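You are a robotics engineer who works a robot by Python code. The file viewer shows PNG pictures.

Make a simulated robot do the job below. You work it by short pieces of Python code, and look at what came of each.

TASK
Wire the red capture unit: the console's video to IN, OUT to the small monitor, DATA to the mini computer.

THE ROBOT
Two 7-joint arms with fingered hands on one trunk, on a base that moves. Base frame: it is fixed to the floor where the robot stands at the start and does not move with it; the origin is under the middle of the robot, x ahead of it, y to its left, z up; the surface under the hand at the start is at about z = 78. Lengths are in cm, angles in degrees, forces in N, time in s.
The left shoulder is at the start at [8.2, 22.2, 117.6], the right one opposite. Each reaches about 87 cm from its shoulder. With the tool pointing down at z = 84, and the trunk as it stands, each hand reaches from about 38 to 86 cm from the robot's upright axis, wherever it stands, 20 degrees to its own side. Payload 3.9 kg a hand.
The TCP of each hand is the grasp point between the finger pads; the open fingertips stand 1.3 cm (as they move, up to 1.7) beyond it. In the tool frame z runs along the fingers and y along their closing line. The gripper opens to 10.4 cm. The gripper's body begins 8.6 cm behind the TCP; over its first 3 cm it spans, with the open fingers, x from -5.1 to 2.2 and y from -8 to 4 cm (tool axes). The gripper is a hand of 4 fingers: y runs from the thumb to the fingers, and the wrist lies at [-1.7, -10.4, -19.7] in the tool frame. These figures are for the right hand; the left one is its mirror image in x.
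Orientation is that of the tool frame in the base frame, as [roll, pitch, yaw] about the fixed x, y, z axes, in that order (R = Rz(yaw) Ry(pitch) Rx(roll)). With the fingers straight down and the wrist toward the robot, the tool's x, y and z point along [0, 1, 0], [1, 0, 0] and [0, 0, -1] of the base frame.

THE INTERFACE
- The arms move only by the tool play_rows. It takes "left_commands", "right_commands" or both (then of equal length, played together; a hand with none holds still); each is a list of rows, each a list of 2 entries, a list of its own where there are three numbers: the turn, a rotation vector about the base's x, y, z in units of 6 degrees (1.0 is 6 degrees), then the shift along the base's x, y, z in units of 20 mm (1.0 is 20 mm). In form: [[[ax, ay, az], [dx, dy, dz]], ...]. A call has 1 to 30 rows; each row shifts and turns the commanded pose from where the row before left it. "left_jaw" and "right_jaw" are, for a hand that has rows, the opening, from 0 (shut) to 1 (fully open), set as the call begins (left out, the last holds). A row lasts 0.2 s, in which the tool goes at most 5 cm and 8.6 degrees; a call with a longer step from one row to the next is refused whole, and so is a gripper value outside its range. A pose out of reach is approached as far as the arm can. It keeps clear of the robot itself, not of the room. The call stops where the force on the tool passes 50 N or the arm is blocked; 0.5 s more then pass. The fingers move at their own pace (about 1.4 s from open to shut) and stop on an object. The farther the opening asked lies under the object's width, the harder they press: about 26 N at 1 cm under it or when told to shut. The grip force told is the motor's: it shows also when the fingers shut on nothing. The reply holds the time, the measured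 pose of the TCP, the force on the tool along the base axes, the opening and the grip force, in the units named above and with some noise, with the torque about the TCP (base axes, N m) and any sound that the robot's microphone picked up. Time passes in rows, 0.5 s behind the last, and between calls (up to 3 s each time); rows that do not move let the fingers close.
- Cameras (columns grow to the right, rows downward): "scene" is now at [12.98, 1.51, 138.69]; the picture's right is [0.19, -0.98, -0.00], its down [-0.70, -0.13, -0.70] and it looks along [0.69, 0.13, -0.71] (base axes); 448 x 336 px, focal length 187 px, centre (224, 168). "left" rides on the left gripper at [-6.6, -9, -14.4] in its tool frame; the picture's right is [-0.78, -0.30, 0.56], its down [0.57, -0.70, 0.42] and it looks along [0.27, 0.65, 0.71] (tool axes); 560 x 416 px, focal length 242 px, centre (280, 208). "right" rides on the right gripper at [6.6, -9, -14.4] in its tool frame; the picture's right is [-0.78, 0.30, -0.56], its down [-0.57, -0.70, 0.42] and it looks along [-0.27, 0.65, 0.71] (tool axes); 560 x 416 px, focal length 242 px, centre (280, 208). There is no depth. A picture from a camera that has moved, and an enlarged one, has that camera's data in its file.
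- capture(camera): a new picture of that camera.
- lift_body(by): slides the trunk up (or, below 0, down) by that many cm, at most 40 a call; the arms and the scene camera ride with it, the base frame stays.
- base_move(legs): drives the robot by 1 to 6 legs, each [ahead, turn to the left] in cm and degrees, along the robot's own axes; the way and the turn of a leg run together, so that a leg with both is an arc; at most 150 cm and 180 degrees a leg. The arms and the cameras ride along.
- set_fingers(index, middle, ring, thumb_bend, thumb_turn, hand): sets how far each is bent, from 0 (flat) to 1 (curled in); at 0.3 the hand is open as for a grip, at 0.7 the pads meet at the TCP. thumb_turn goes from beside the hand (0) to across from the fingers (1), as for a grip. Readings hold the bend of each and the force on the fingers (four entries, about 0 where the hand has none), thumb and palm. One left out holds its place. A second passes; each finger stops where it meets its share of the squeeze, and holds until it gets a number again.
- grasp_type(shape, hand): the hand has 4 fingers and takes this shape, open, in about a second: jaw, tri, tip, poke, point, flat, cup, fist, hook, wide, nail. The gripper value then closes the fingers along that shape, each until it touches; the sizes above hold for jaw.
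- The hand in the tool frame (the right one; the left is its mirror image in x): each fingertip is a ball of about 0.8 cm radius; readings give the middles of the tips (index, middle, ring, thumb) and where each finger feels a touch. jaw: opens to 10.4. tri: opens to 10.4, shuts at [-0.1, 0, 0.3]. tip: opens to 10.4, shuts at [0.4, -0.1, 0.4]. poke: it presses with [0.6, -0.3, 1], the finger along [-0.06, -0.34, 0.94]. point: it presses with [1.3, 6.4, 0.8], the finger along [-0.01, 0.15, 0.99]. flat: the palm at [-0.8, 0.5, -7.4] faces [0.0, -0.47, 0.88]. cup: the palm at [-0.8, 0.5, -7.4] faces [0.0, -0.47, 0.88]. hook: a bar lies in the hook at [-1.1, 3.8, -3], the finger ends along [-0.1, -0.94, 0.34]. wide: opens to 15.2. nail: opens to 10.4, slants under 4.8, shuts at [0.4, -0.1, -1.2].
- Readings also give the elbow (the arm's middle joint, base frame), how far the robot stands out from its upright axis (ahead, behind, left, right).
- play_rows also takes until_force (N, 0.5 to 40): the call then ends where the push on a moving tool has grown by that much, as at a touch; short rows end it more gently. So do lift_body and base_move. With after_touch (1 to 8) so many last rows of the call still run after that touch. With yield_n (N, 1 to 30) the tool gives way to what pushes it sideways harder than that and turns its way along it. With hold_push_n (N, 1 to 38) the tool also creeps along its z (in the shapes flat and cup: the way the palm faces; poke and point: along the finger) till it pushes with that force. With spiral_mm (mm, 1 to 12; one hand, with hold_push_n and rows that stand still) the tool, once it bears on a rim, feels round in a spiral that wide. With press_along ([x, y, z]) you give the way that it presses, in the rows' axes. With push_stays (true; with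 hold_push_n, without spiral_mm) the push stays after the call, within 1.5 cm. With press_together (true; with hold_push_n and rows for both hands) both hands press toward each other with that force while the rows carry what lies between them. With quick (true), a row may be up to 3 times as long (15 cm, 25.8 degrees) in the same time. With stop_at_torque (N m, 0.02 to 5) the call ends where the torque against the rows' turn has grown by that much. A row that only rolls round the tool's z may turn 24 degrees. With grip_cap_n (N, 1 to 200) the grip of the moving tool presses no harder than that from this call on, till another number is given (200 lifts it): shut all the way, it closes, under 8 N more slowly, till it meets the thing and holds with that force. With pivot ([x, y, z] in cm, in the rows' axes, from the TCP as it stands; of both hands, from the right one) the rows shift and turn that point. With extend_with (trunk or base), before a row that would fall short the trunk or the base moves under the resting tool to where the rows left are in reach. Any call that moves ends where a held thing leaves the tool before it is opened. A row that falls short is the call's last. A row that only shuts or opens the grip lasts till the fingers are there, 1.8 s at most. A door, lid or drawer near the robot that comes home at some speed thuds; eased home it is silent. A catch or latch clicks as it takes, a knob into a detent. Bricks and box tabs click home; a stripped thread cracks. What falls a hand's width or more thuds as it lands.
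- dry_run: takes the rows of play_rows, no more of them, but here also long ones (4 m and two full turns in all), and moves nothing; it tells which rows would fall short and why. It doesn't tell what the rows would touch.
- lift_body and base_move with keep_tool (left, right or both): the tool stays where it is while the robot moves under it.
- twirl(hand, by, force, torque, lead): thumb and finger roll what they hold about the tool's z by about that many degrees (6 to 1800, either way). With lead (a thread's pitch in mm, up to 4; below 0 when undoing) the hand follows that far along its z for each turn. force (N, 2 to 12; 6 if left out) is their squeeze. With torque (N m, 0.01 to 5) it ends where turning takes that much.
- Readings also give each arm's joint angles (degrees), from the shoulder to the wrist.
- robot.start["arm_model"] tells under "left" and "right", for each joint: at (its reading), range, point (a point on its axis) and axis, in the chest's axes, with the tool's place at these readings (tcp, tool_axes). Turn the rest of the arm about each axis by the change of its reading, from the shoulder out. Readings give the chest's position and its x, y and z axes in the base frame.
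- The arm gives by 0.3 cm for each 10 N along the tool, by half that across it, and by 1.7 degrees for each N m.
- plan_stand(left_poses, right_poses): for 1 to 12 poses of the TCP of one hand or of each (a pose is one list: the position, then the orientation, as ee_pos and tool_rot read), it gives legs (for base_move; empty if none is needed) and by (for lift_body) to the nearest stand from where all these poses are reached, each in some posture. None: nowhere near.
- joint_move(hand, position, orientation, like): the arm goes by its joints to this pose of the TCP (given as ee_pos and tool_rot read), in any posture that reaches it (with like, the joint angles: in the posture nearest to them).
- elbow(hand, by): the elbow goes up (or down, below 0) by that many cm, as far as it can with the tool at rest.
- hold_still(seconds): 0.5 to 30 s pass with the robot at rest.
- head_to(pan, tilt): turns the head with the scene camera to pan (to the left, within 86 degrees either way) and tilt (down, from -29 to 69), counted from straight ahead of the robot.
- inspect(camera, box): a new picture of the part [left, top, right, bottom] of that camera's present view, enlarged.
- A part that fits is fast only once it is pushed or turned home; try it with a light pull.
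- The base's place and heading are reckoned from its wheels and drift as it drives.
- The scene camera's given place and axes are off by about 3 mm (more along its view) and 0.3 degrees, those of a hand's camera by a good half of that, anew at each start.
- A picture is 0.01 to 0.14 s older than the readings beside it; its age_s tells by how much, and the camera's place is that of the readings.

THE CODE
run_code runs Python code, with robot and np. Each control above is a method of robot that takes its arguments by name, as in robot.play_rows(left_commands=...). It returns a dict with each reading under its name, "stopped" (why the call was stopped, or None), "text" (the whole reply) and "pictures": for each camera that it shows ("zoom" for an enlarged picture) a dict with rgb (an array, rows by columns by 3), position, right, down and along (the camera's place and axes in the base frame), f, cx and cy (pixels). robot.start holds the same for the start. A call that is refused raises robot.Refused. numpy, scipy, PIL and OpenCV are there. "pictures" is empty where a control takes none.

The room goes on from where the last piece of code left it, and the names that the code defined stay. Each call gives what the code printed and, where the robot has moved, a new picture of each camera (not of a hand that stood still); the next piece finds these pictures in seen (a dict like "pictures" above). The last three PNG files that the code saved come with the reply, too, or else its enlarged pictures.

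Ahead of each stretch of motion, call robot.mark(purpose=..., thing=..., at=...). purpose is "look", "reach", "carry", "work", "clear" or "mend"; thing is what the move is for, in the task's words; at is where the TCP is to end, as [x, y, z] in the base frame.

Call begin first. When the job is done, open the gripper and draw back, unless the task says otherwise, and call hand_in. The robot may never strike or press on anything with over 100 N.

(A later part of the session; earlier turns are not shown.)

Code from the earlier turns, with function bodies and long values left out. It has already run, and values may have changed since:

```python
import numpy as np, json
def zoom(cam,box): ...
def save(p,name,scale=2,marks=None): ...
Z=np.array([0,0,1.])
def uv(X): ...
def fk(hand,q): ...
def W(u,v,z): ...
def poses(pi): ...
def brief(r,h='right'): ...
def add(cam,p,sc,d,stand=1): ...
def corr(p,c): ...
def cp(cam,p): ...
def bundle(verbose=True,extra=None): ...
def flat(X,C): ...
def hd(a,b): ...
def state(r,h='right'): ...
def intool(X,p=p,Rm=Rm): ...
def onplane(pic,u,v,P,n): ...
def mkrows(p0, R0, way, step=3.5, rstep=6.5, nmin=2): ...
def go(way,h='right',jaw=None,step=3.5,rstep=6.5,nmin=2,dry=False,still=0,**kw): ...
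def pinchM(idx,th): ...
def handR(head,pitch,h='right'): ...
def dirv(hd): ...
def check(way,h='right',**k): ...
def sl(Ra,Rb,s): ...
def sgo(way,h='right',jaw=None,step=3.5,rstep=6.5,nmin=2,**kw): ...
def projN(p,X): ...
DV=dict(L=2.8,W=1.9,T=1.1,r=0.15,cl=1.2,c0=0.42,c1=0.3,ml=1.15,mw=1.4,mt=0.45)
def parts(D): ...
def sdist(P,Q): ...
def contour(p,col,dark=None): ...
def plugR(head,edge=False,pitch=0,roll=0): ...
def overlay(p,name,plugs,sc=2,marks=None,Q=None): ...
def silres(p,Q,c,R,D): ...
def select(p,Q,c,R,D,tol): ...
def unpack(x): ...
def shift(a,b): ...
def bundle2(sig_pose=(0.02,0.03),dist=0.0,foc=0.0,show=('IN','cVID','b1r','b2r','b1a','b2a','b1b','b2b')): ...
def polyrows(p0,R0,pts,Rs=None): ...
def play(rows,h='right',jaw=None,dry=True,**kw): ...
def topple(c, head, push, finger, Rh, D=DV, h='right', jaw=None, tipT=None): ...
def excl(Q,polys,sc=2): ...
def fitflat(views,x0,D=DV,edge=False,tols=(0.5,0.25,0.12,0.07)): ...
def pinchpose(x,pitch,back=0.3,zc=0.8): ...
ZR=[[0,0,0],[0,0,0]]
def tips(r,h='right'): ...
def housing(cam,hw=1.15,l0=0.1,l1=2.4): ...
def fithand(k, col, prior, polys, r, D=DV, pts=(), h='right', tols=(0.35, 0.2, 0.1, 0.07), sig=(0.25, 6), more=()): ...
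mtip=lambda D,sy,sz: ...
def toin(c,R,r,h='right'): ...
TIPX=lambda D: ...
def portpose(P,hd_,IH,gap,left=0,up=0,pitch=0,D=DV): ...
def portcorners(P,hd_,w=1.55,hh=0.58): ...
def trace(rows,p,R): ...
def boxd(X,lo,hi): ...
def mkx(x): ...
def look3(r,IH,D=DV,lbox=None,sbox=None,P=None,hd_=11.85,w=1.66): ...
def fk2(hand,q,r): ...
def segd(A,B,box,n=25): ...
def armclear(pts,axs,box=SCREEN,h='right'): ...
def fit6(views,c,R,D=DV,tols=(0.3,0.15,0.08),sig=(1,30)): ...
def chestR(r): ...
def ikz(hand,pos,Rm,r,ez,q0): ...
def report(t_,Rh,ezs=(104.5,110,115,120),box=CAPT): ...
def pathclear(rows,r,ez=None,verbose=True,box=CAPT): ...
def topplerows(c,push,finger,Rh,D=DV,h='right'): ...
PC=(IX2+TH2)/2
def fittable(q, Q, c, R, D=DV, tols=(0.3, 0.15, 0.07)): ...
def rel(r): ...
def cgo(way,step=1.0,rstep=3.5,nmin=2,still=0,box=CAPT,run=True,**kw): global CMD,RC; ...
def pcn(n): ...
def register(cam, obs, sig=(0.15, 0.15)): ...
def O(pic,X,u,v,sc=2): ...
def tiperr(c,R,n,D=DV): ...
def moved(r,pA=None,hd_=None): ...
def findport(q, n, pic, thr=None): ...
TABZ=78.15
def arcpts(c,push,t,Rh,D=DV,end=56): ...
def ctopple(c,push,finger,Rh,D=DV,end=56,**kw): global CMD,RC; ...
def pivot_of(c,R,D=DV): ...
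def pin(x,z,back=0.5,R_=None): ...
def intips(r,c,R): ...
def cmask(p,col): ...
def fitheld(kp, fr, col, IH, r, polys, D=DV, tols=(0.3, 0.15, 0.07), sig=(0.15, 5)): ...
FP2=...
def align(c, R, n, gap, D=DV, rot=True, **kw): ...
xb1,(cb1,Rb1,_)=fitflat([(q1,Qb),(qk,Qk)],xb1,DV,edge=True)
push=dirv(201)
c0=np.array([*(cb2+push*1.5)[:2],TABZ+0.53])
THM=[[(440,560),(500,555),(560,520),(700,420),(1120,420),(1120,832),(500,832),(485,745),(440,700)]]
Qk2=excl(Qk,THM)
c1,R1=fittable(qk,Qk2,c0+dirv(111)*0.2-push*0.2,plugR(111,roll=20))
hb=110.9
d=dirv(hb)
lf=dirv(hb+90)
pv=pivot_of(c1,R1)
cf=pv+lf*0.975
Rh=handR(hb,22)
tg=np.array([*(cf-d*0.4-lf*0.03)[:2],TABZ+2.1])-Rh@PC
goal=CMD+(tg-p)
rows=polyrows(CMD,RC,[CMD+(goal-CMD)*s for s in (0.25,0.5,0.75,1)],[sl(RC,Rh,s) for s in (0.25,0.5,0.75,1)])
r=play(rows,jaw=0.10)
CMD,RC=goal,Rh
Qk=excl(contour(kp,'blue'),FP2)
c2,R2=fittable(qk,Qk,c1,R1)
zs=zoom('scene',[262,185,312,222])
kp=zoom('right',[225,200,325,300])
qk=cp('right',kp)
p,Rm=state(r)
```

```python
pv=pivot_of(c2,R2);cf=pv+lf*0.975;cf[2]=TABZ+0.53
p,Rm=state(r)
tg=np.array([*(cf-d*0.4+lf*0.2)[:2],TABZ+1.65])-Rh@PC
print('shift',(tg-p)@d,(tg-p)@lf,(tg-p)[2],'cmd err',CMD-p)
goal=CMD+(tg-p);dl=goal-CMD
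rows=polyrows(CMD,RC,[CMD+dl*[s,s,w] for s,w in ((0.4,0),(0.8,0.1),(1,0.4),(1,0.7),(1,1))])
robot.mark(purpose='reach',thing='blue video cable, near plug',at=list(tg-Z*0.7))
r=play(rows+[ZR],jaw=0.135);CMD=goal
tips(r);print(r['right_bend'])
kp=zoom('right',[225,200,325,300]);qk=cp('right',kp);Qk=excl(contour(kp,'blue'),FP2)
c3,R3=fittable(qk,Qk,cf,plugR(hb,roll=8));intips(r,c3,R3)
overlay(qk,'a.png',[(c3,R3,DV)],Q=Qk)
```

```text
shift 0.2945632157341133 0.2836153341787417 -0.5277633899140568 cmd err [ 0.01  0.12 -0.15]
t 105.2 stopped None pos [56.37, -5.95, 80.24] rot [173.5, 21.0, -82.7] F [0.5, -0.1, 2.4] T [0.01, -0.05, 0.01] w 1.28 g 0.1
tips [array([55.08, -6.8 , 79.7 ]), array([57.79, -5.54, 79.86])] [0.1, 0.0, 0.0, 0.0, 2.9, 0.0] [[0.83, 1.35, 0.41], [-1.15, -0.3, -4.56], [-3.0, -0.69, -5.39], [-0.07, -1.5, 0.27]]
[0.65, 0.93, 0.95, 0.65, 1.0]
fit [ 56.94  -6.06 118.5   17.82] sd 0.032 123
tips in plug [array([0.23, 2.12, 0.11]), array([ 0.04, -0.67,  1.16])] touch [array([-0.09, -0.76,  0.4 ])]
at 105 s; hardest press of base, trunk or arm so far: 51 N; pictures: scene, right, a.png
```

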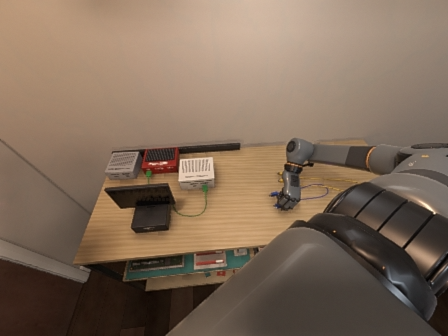

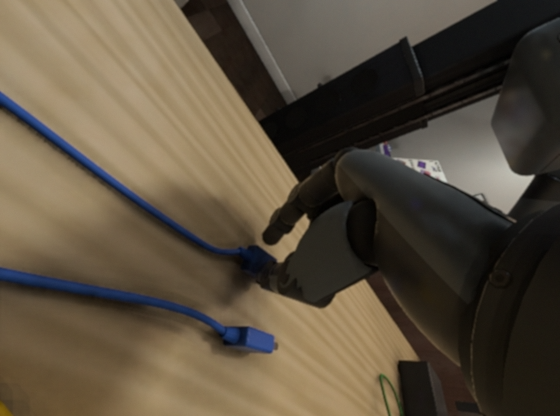

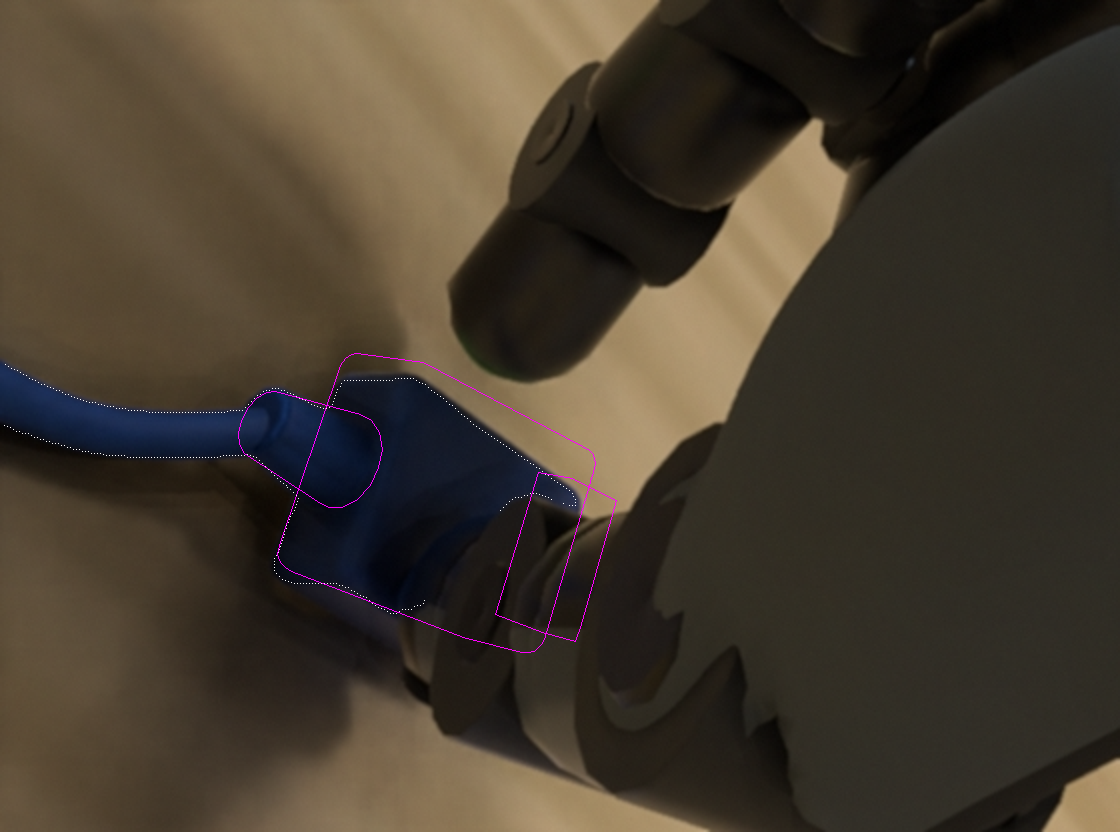

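```python
Qk=excl(contour(kp,'blue'),[[(385,600),(430,575),(500,490),(570,490),(700,420),(1120,420),(1120,832),(385,832)]])
x,(c3,R3,_)=fitflat([(qk,Qk)],[*(cf-lf*0.1)[:2],111]);c3,R3=fittable(qk,Qk,c3,plugR(x[2],roll=1),tols=(0.1,0.07));intips(r,c3,R3)
overlay(qk,'a.png',[(c3,R3,DV)],Q=Qk)
p,Rm=state(r);print(R3.T@(p+Rm@PC-c3))
```

```text
fit [ 57.    -5.79 109.64] sd 0.028 157
fit [ 57.14  -5.83 108.68   8.26] sd 0.018 162
tips in plug [array([-0.26,  2.37,  0.56]), array([ 0.07, -0.55,  1.13])] touch [array([-0.09, -0.53,  0.36])]
[-0.11  0.88  0.8 ]
at 105 s; hardest press of base, trunk or arm so far: 51 N; pictures: a.png
```

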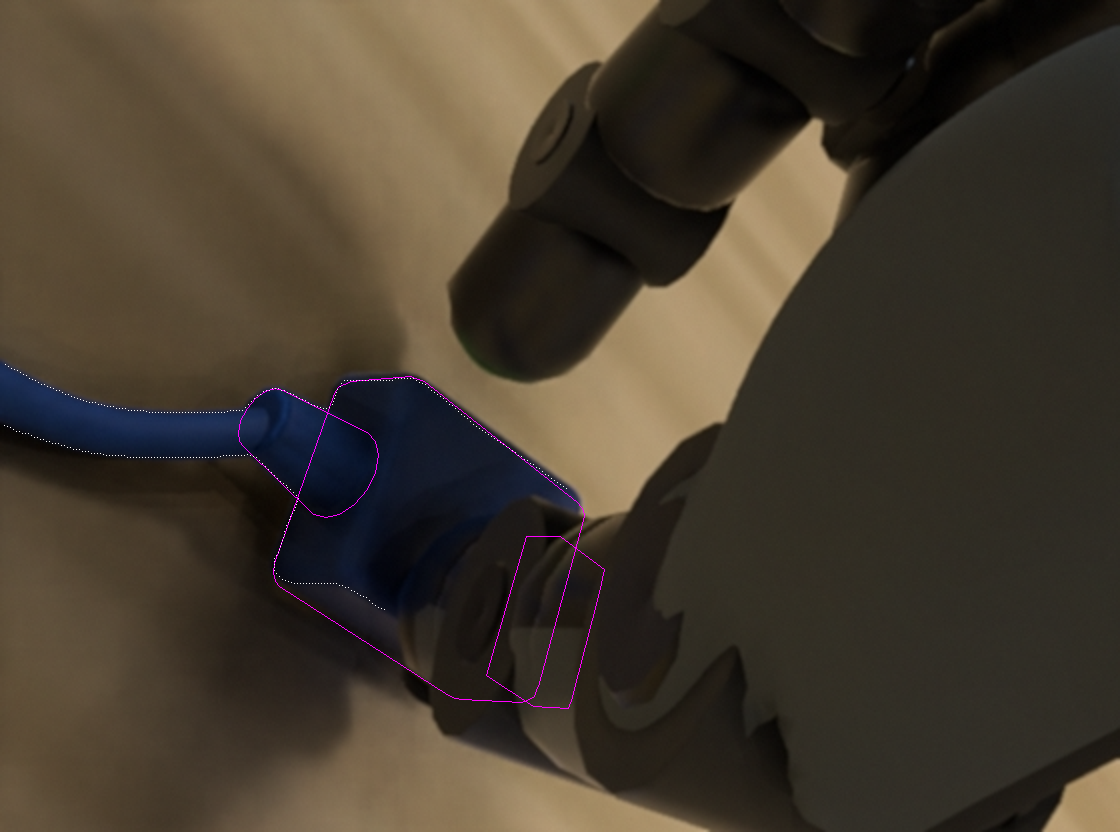

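```python
hb=109.6;d=dirv(hb);lf=dirv(hb+90)
cf=np.array([57.05,-5.8,TABZ+0.53]);p,Rm=state(r)
mid=np.mean([p+Rm@np.array(r['right_fingertips'][i]) for i in (0,3)],0)
sd,sl_=((cf-d*0.35-mid)@d,(cf-mid)@lf);print(sd,sl_,CMD-p)
pts=[CMD+d*sd*s+lf*sl_*s+Z*z for s,z in ((0.1,0.2),(0.5,0.25),(0.85,0.12),(1,-0.05),(1,-0.3),(1,-0.55))]
r=play(polyrows(CMD,RC,pts)+[ZR]);CMD=pts[-1]
tips(r);print(r['right_bend'])
kp=zoom('right',[225,200,325,300]);qk=cp('right',kp);Qk=excl(contour(kp,'blue'),FP2)
x,(c3,R3,_)=fitflat([(qk,Qk)],[*cf[:2],hb]);c3,R3=fittable(qk,Qk,c3,plugR(x[2],roll=1),tols=(0.1,0.07));intips(r,c3,R3)
overlay(qk,'a.png',[(c3,R3,DV)],Q=Qk)
```

```text
-0.20376173173585319 -0.704851778210357 [ 0.07  0.05 -0.08]
t 107.2 stopped None pos [57.09, -5.89, 79.61] rot [173.4, 20.9, -82.8] F [-0.7, 1.6, 0.8] T [-0.02, 0.01, -0.01] w 1.54 g 0.1
tips [array([55.8 , -6.74, 79.08]), array([58.63, -5.55, 79.27])] [0.2, 0.0, 0.1, 0.0, 0.1, 0.0] [[0.83, 1.35, 0.41], [-1.15, -0.3, -4.56], [-3.0, -0.69, -5.39], [-0.01, -1.6, 0.19]]
[0.65, 0.93, 0.95, 0.63, 1.0]
fit [ 56.85  -5.71 110.32] sd 0.037 87
fit [ 56.84  -5.7  110.92  -1.25] sd 0.038 91
tips in plug [array([-0.6 ,  1.34,  0.41]), array([-0.5 , -1.73,  0.53])] touch [array([-0.57,  1.66, -0.56])]
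at 107 s; hardest press of base, trunk or arm so far: 51 N; pictures: scene, right, a.png
```

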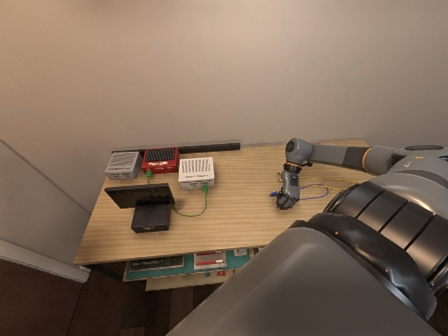

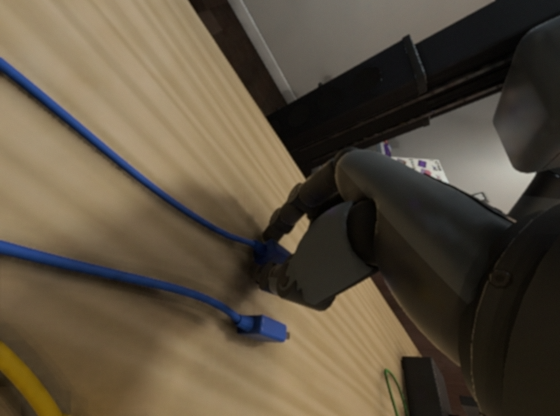

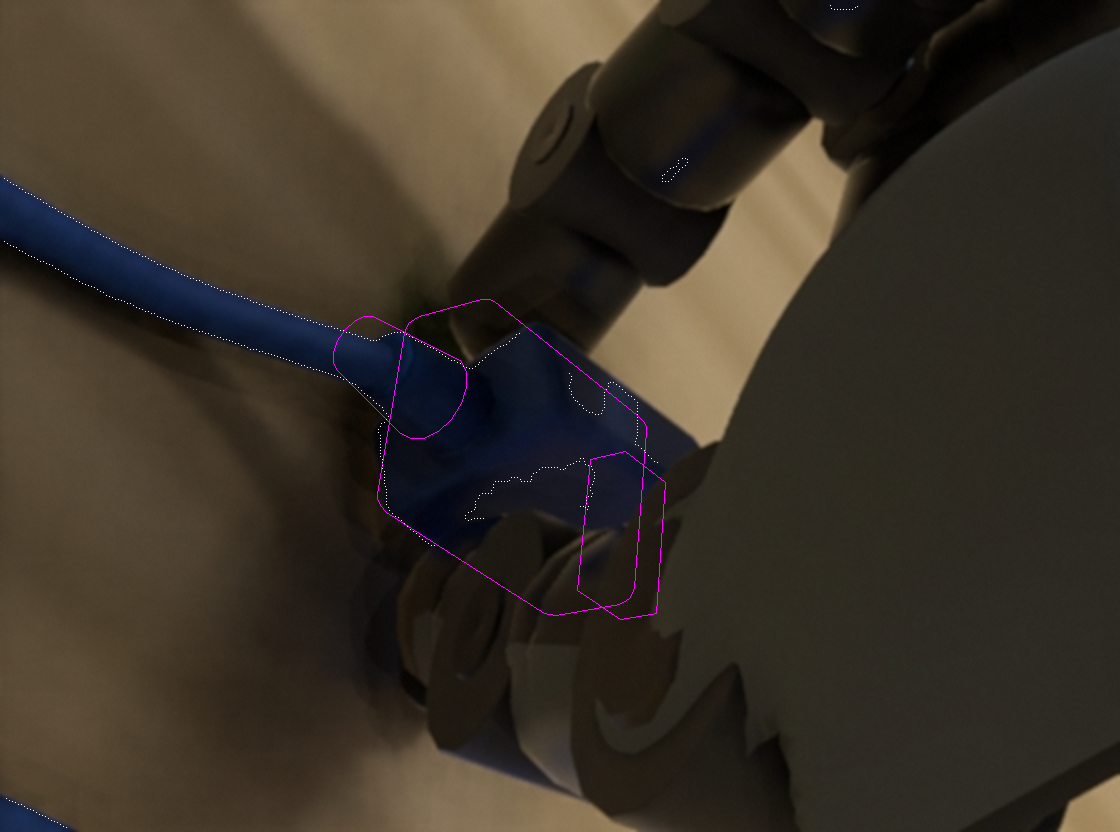

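```python
zs=zoom('scene',[262,185,312,222]);qs=cp('scene',zs)
Qk=excl(contour(kp,'blue'),[[(440,545),(460,500),(520,455),(590,450),(560,370),(640,370),(690,445),(720,440),(1120,420),(1120,832),(385,832)],[(450,305),(460,100),(700,100),(900,0),(700,260),(590,350),(530,315)]])
for ro in (50,70,88):
    c3,R3=fittable(qk,Qk,np.array([57.6,-5.6,79]),plugR(111,roll=ro))
intips(r,c3,R3)
overlay(qk,'a.png',[(c3,R3,DV)],Q=Qk);overlay(qs,'s.png',[(c3,R3,DV),(cb1,Rb1,DV)])
print('b1 gap',(c3-cb1)@lf)
```

```text
fit [ 57.24  -5.73 111.66  67.87] sd 0.023 131
fit [ 57.24  -5.73 111.66  67.83] sd 0.023 131
fit [ 57.24  -5.73 111.66  67.87] sd 0.023 131
tips in plug [array([-0.41,  0.49, -1.66]), array([-0.35, -0.5 ,  1.26])] touch [array([-0.37, -0.3 , -2.29])]
b1 gap 4.931680925004429
at 107 s; hardest press of base, trunk or arm so far: 51 N; pictures: a.png, s.png
```

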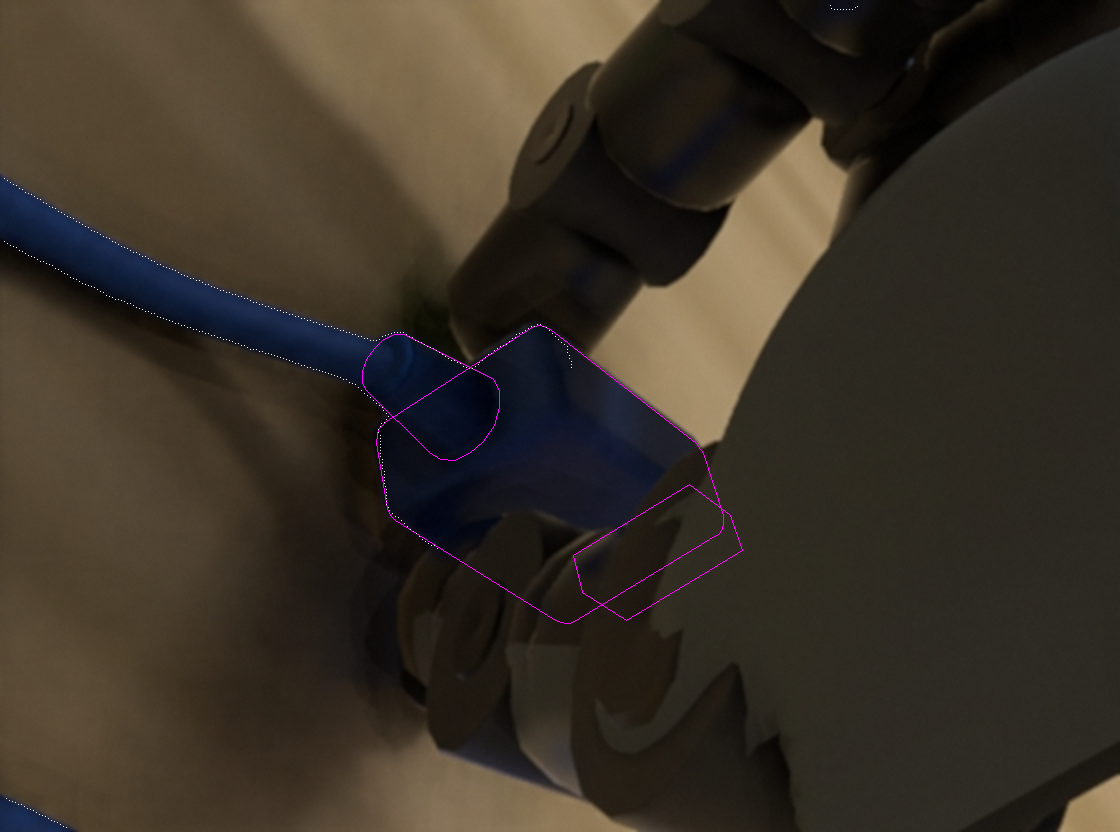

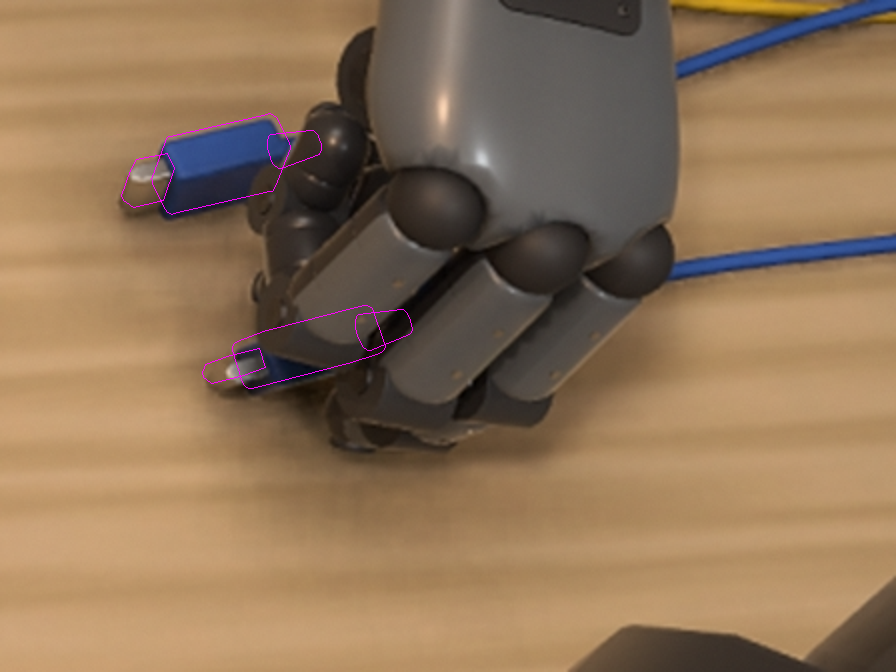

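```python
hb=111.3;d=dirv(hb);lf=dirv(hb+90)
p,Rm=state(r);th=p+Rm@np.array([-0.07,-1.5,0.27]);pv=pivot_of(c3,R3)
a0=(th-pv)@lf;print(a0,th[2]-TABZ)
# thumb waypoints (a along lf from the present pivot, height)
wp=[(a0+0.5,1.25),(a0+1.0,1.35),(a0+1.0,2.3),(a0+1.1,3.3),(a0+2.6,3.5),(a0+4.2,3.2),(a0+4.5,2.6)]
pts=[CMD+lf*(a-a0)+Z*(b+TABZ-th[2]) for a,b in wp]
robot.mark(purpose='mend',thing='blue video cable, near plug',at=list(pts[-1]))
r=play(polyrows(CMD,RC,pts));CMD=pts[-1]
tips(r)
kp=zoom('right',[200,220,320,330]);qk=cp('right',kp);save(kp,'a.png',2)
zs=zoom('scene',[262,185,312,222]);qs=cp('scene',zs);save(zs,'s.png',2)
```

```text
-1.391425370555134 1.0733458733491688
t 109.3 stopped None pos [53.01, -7.65, 81.0] rot [173.4, 20.9, -82.8] F [-0.2, -0.5, 0.0] T [0.05, 0.01, 0.0] w 1.2 g 0.0
tips [array([51.72, -8.5 , 80.47]), array([54.52, -7.27, 80.58])] [0.1, 0.0, 0.0, 0.1, 0.0, 0.0] [[0.83, 1.35, 0.41], [-1.15, -0.3, -4.56], [-3.0, -0.69, -5.39], [-0.02, -1.59, 0.28]]
at 109 s; hardest press of base, trunk or arm so far: 51 N; pictures: scene, right, a.png, s.png
```

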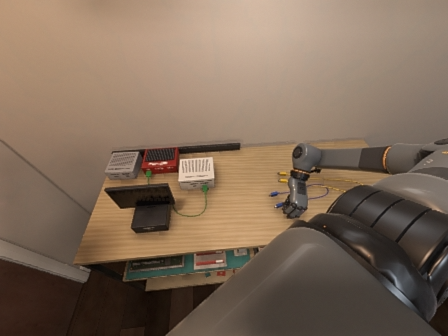

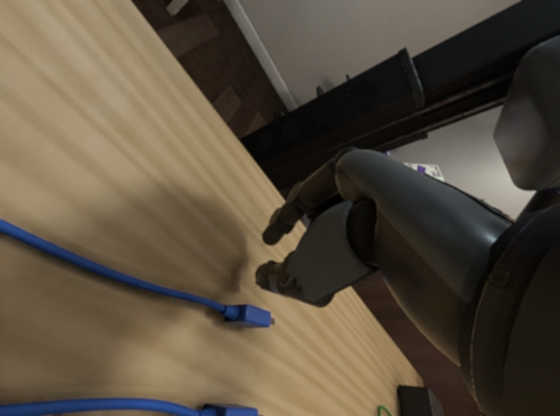

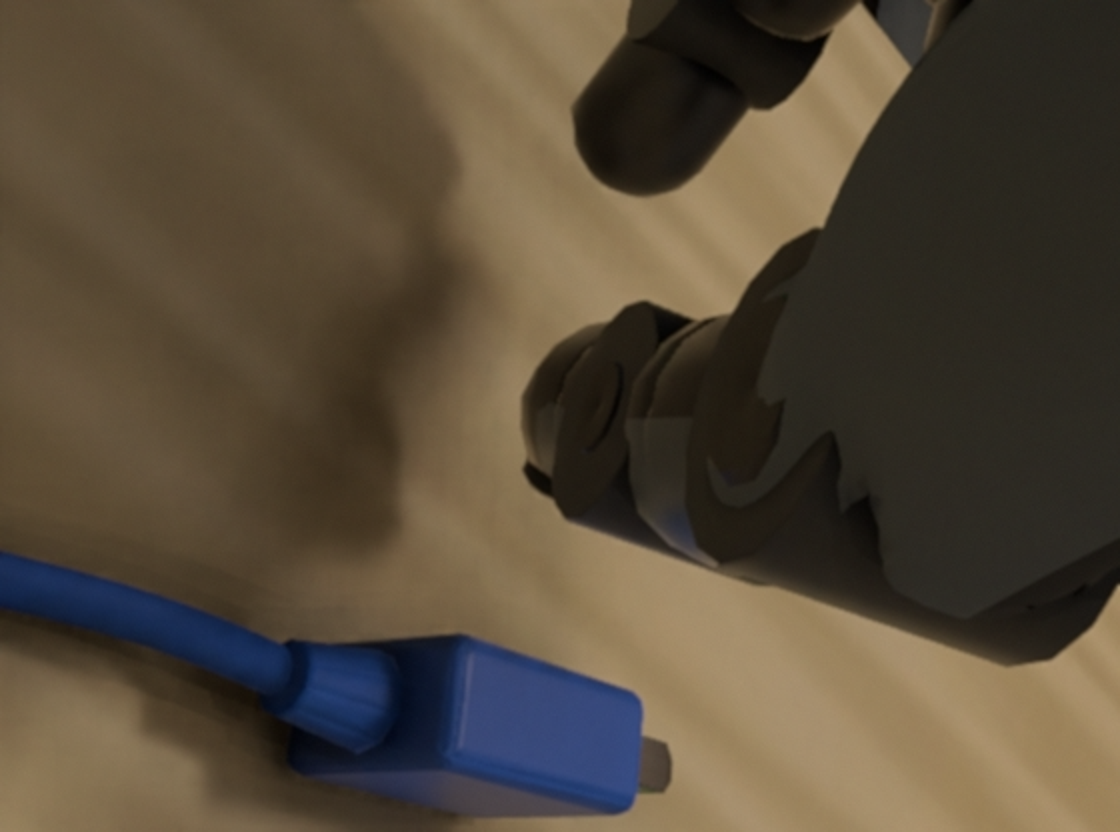

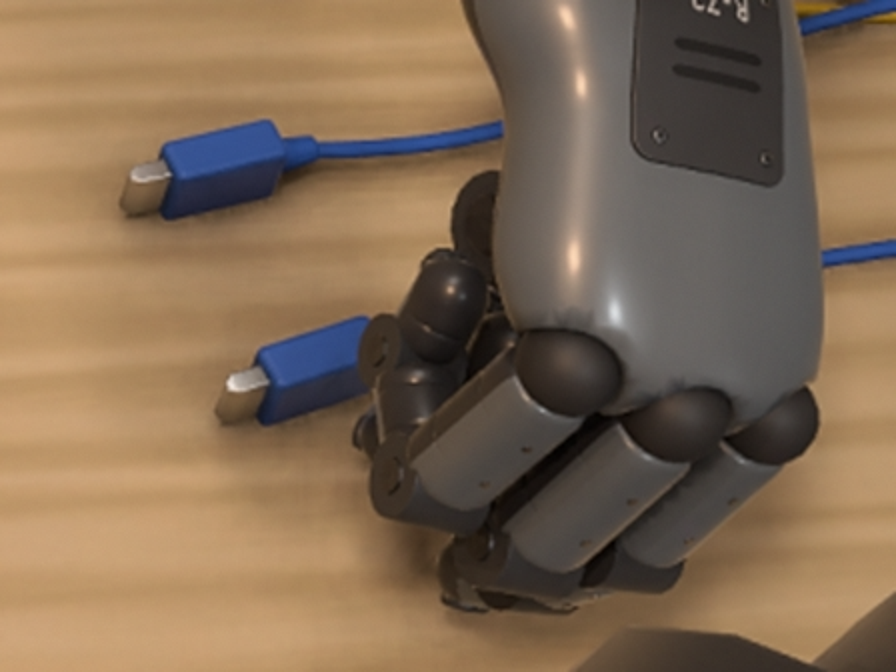

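```python
Qk=contour(kp,'blue')
x,(c4,R4,_)=fitflat([(qk,Qk)],[57.2,-5.9,115],DV,edge=True)
overlay(qk,'b.png',[(c4,R4,DV)]);print('b1 gap',(c4-cb1)@lf)
hb=x[2];d=dirv(hb);lf=dirv(hb+90);Rh=handR(hb,22)
def backarc(c,push,D=DV,rn=1.0,back=0.3,hd_=None):
    # thumb-tip centre points: roll the plug with the back of the leading finger and end over its far edge
    base=np.array([c[0],c[1],TABZ])+push*D['T']/2-dirv(hd_)*back;n=D['T']+rn;s=D['W']*0.76
    arc=[(-n-0.45,s+0.15)]+[(-n*np.cos(a)+s*np.sin(a),n*np.sin(a)+s*np.cos(a)) for a in np.radians([5,22,40,58,74])]+[(D['W']-0.45,D['T']+1.08)]
    return base,[base+push*a+Z*b for a,b in arc]
base,tp=backarc(c4,-lf,hd_=hb);tt=np.array(r['right_fingertips'][3]);p,Rm=state(r)
print([(round((q-base)@-lf,2),round(q[2]-TABZ,2)) for q in [p+Rm@tt]+tp])
off=CMD-p
pts=[q-Rh@tt+off for q in tp]
if abs(hb-113)<8 and (c4-cb1)@lf>4.7:
    rows=polyrows(CMD,RC,[(CMD+pts[0])/2]+pts,[sl(RC,Rh,0.5)]+[Rh]*len(pts))
    robot.mark(purpose='work',thing='blue video cable, near plug',at=list(pts[-1]))
    r=play(rows);CMD,RC=pts[-1],Rh;tips(r)
    kp=zoom('right',[225,200,325,300]);qk=cp('right',kp)
    cf=base+d*0.3-lf*0.975;cf[2]=TABZ+0.53
    overlay(qk,'a.png',[(cf,plugR(hb),DV)]);intips(r,cf,plugR(hb))
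```

```text
fit [ 56.93  -6.02 114.76] sd 0.025 230
b1 gap 5.328991397525858
[(np.float64(-3.24), np.float64(2.43)), (np.float64(-2.51), np.float64(1.63)), (np.float64(-1.92), np.float64(1.66)), (np.float64(-1.35), np.float64(2.15)), (np.float64(-0.63), np.float64(2.46)), (np.float64(0.17), np.float64(2.53)), (np.float64(0.86), np.float64(2.39)), (np.float64(1.5), np.float64(2.14))]
t 111.3 stopped None pos [57.4, -5.74, 80.87] rot [173.3, 21.1, -78.9] F [-0.1, 0.2, -0.6] T [0.03, 0.03, -0.01] w 1.2 g 0.1
tips [array([56.17, -6.68, 80.34]), array([58.88, -5.26, 80.44])] [0.0, 0.0, 0.1, 0.1, 0.0, 0.1] [[0.83, 1.35, 0.41], [-1.15, -0.3, -4.56], [-3.0, -0.69, -5.39], [-0.02, -1.59, 0.28]]
tips in plug [array([-0.28,  2.47,  1.66]), array([-0.13, -0.59,  1.76])] touch []
at 111 s; hardest press of base, trunk or arm so far: 51 N; pictures: scene, right, b.png, a.png
```

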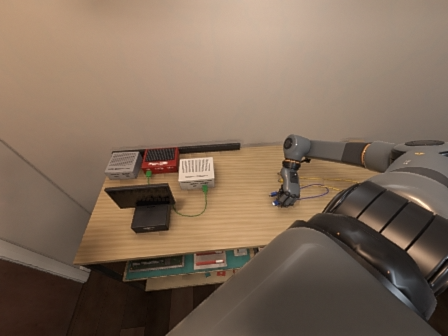

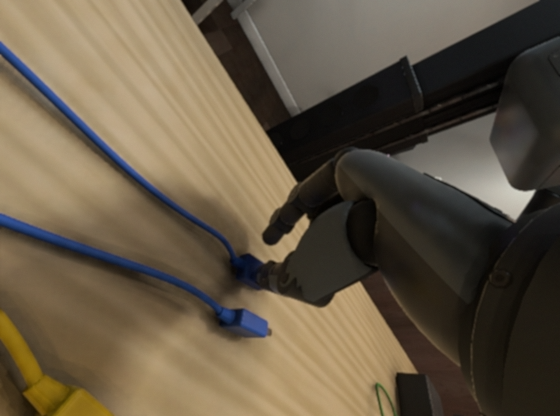

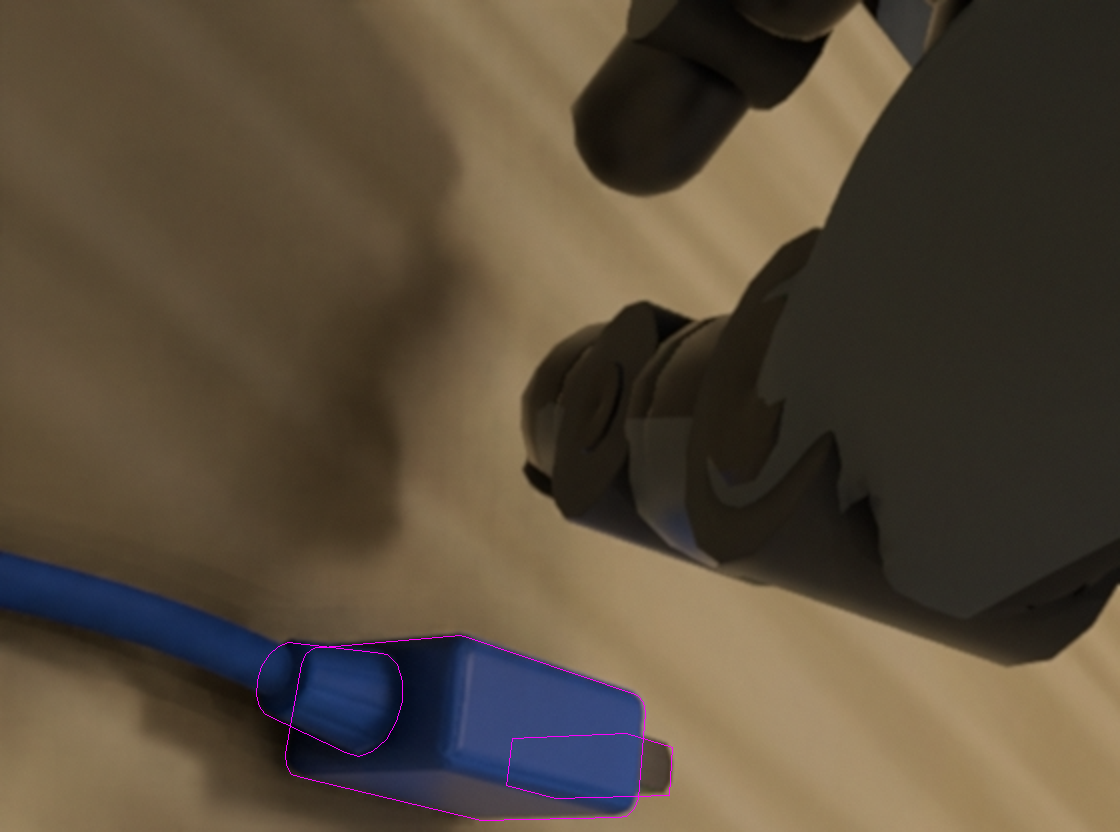

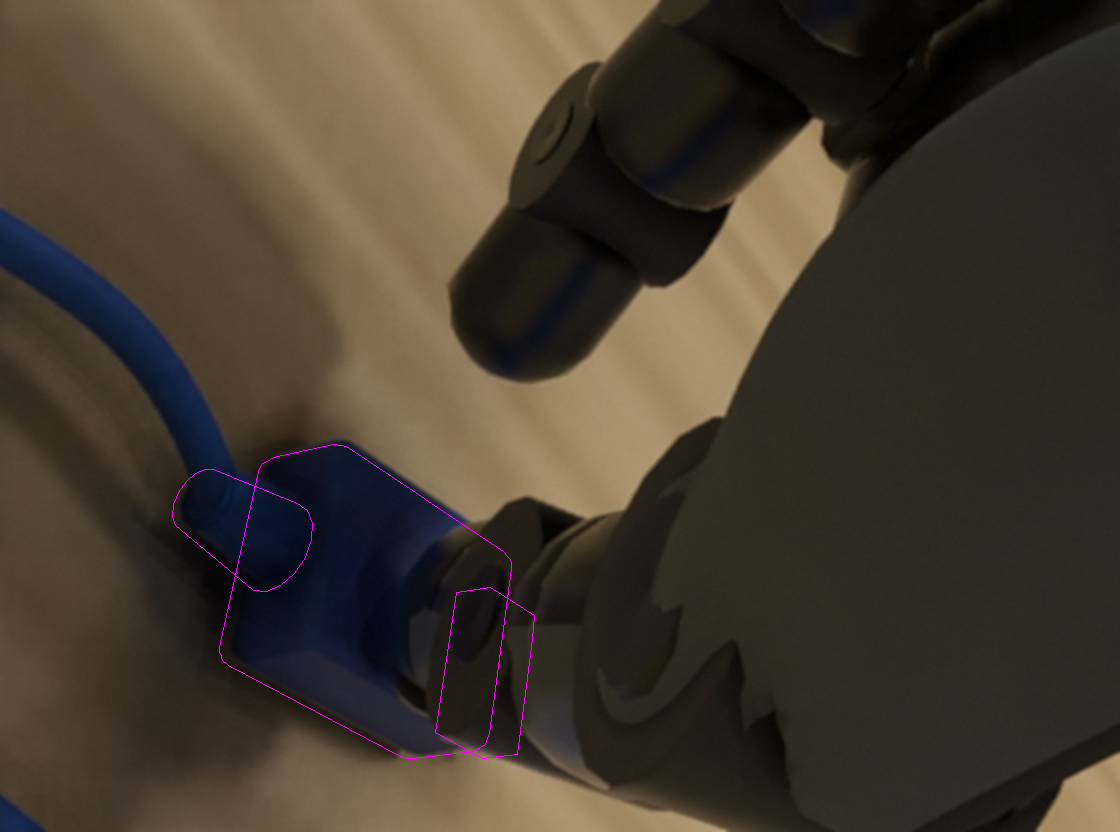

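```python
Qk=excl(contour(kp,'blue'),[[(395,600),(420,550),(470,525),(520,490),(700,420),(1120,420),(1120,832),(480,832),(430,735),(390,690)],[(440,305),(460,100),(700,0),(900,0),(700,260),(560,400),(490,390)]])
c5,R5=fittable(qk,Qk,cf,plugR(hb,roll=-2),tols=(0.15,0.07));intips(r,c5,R5)
c6,R6=fit6([(qk,Qk)],c5,R5,tols=(0.1,0.07),sig=(0.15,10))
overlay(qk,'a.png',[(c6,R6,DV)],Q=Qk)
```

```text
fit [ 58.31  -5.37 113.49  -5.29] sd 0.022 159
tips in plug [array([-0.35,  2.33,  1.79]), array([-0.13, -0.72,  1.62])] touch []
dx [-0.16  0.1  -0.15  1.54  0.15 -0.42] sd [0.1  0.06 0.1  1.13 1.15 0.68] c [58.14 -5.26 78.62] hpr [113.08   1.47  -5.76] lowest 77.98010252716372
at 111 s; hardest press of base, trunk or arm so far: 51 N; pictures: a.png
```

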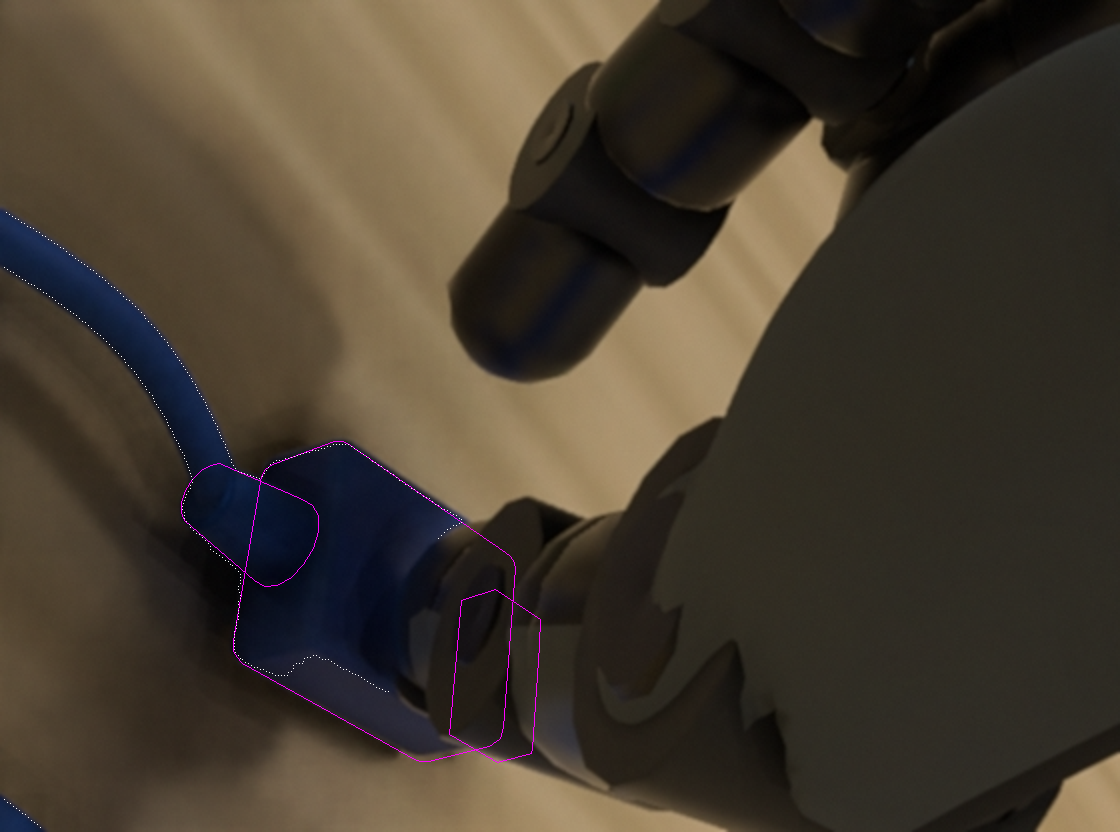

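```python
hb=113.4;d=dirv(hb);lf=dirv(hb+90);cf=np.array([58.30,-5.35,TABZ]);Rh=handR(hb,22)
p,Rm=state(r);off=np.array([0,0,0.0])+(CMD-p)*0.5;print(CMD-p)
tp=[cf-d*0.25+lf*y+Z*b for y,b in ((-0.9,2.0),(-1.15,1.72),(-1.3,1.48),(-1.42,1.25),(-1.5,1.02))]
pts=[q-Rh@tt+off for q in tp]
robot.mark(purpose='reach',thing='blue video cable, near plug',at=list(pts[-1]))
r=play(polyrows(CMD,RC,pts,[Rh]*5)+[ZR]);CMD,RC=pts[-1],Rh;tips(r);print(r['right_bend'])
kp=zoom('right',[225,200,325,300]);qk=cp('right',kp);Qk=excl(contour(kp,'blue'),FP2)
c5,R5=fittable(qk,Qk,cf,plugR(hb,roll=-2),tols=(0.3,0.15,0.07));intips(r,c5,R5)
overlay(qk,'a.png',[(c5,R5,DV)],Q=Qk)
```

```text
[-0.02 -0.03 -0.03]
t 113.0 stopped None pos [58.41, -5.36, 80.03] rot [173.8, 21.3, -79.9] F [0.7, -2.0, 12.6] T [0.02, -0.17, -0.02] w 1.39 g 0.0
tips [array([57.16, -6.27, 79.48]), array([59.69, -5.06, 79.73])] [0.0, 0.0, 0.1, 0.0, 11.5, 0.0] [[0.83, 1.35, 0.41], [-1.15, -0.3, -4.56], [-3.0, -0.69, -5.39], [0.04, -1.34, 0.16]]
[0.65, 0.93, 0.95, 0.64, 1.0]
fit [ 58.6   -5.24 115.06  -5.31] sd 0.024 194
tips in plug [array([-0.33,  1.67,  0.87]), array([-0.3 , -1.15,  0.86])] touch [array([-0.14, -0.96,  0.22])]
at 113 s; hardest press of base, trunk or arm so far: 51 N; pictures: scene, right, a.png
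```

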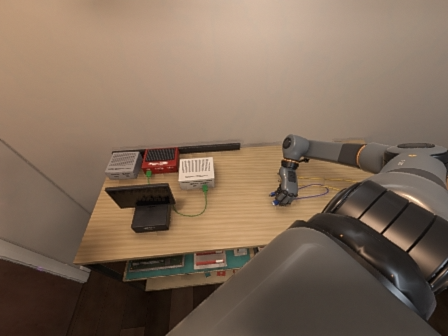

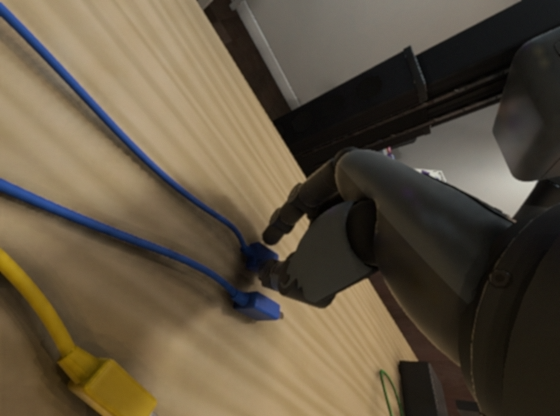

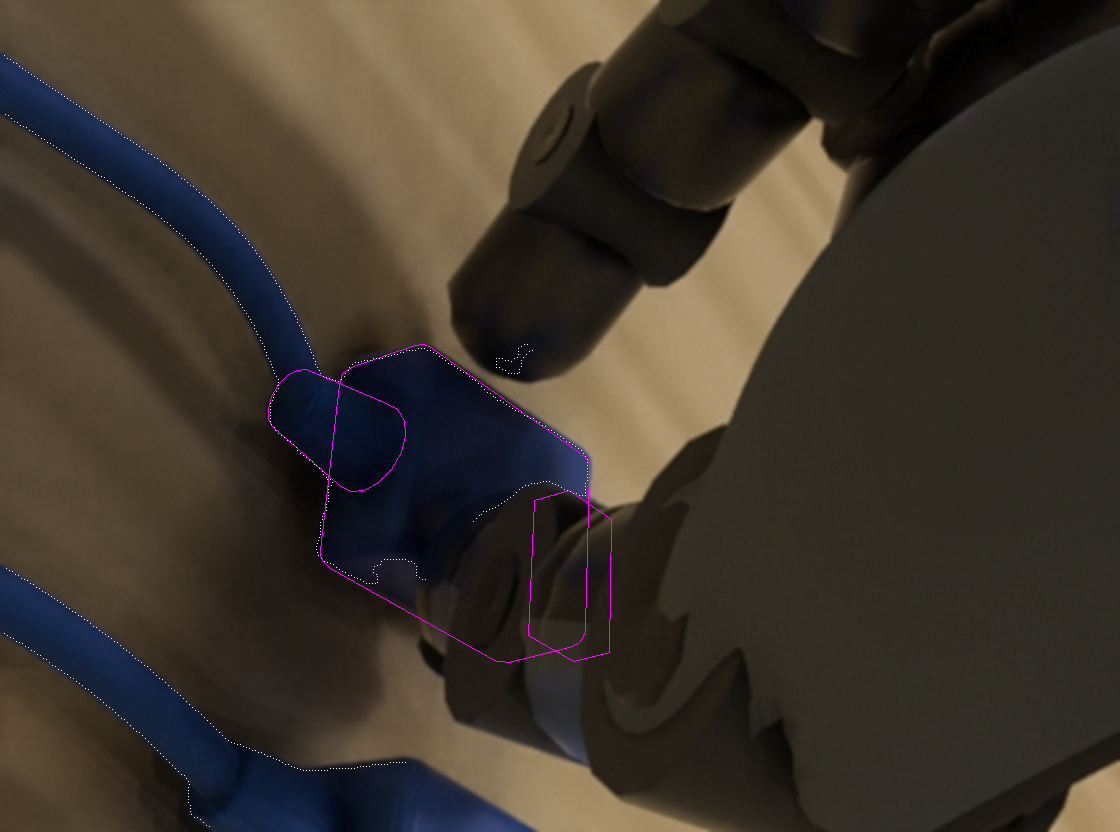

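```python
pts=[CMD-lf*a-Z*z for a,z in ((0.1,0),(0.17,0.05),(0.17,0.25),(0.17,0.5))]
r=play(polyrows(CMD,RC,pts)+[ZR],jaw=0.175);CMD=pts[-1];tips(r)
kp=zoom('right',[225,200,325,300]);qk=cp('right',kp);Qk=excl(contour(kp,'blue'),FP2)
c5,R5=fittable(qk,Qk,c5,R5,tols=(0.3,0.15,0.07));intips(r,c5,R5)
overlay(qk,'a.png',[(c5,R5,DV)],Q=Qk)
```

```text
t 115.2 stopped None pos [58.46, -5.42, 79.41] rot [173.2, 21.2, -80.1] F [-1.3, -0.7, 9.0] T [-0.03, 0.07, -0.04] w 1.52 g 2.9
tips [array([57.37, -6.29, 79.04]), array([59.49, -5.1 , 79.07])] [8.2, 0.0, 0.0, 0.1, 5.3, 0.0] [[0.76, 1.2, 0.25], [-1.06, -0.21, -5.22], [-3.04, -0.72, -6.02], [0.0, -1.11, 0.24]]
fit [58.29 -4.91 99.06 -0.35] sd 0.033 81
tips in plug [array([-1.22,  1.12,  0.36]), array([-0.38, -1.16,  0.37])] touch [array([-1.21,  1.03, -0.33]), array([-0.47, -0.99, -0.22])]
at 115 s; hardest press of base, trunk or arm so far: 51 N; pictures: scene, right, a.png
```

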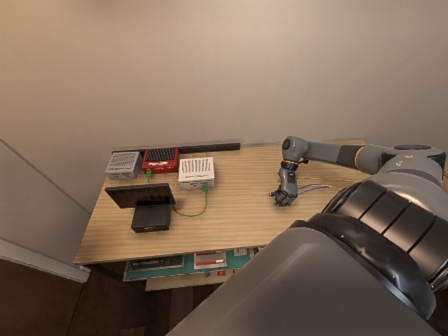

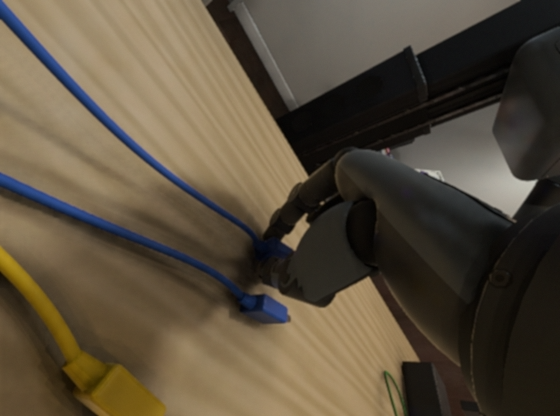

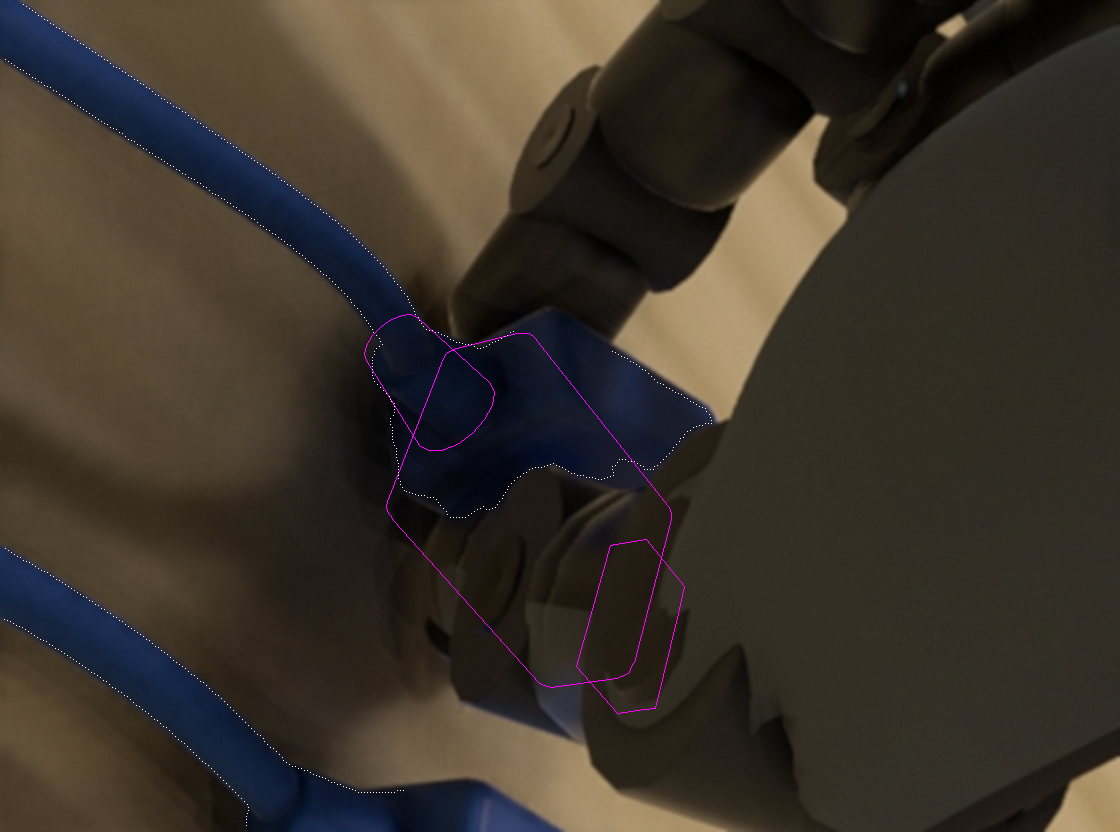

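```python
Qk=excl(contour(kp,'blue'),[[(410,500),(460,505),(500,490),(540,455),(620,455),(660,450),(700,420),(1120,420),(1120,832),(385,832)],[(0,500),(300,700),(600,760),(600,832),(0,832)]])
for ro in (50,70,88,110):
    c5,R5=fittable(qk,Qk,np.array([58.5,-5.3,79]),plugR(114,roll=ro))
c5,R5=fittable(qk,Qk,np.array([58.5,-5.3,79]),plugR(114,roll=70))
intips(r,c5,R5)
overlay(qk,'a.png',[(c5,R5,DV)],Q=Qk)
zs=zoom('scene',[262,180,322,225]);qs=cp('scene',zs);overlay(qs,'s.png',[(c5,R5,DV)])
kw_=zoom('right',[100,100,340,340]);save(kw_,'b.png',2)
```

```text
fit [ 58.12  -5.37 118.76  80.81] sd 0.024 168
fit [ 58.12  -5.37 118.76  80.81] sd 0.024 168
fit [ 58.12  -5.37 118.81  80.83] sd 0.024 167
fit [ 58.12  -5.37 118.77  80.9 ] sd 0.024 168
fit [ 58.12  -5.37 118.76  80.81] sd 0.024 168
tips in plug [array([-0.45,  0.02, -1.11]), array([-0.43, -0.34,  1.3 ])] touch [array([-0.47, -0.68, -1.13]), array([-0.46, -0.9 ,  1.01])]
at 115 s; hardest press of base, trunk or arm so far: 51 N; pictures: a.png, s.png, b.png
```

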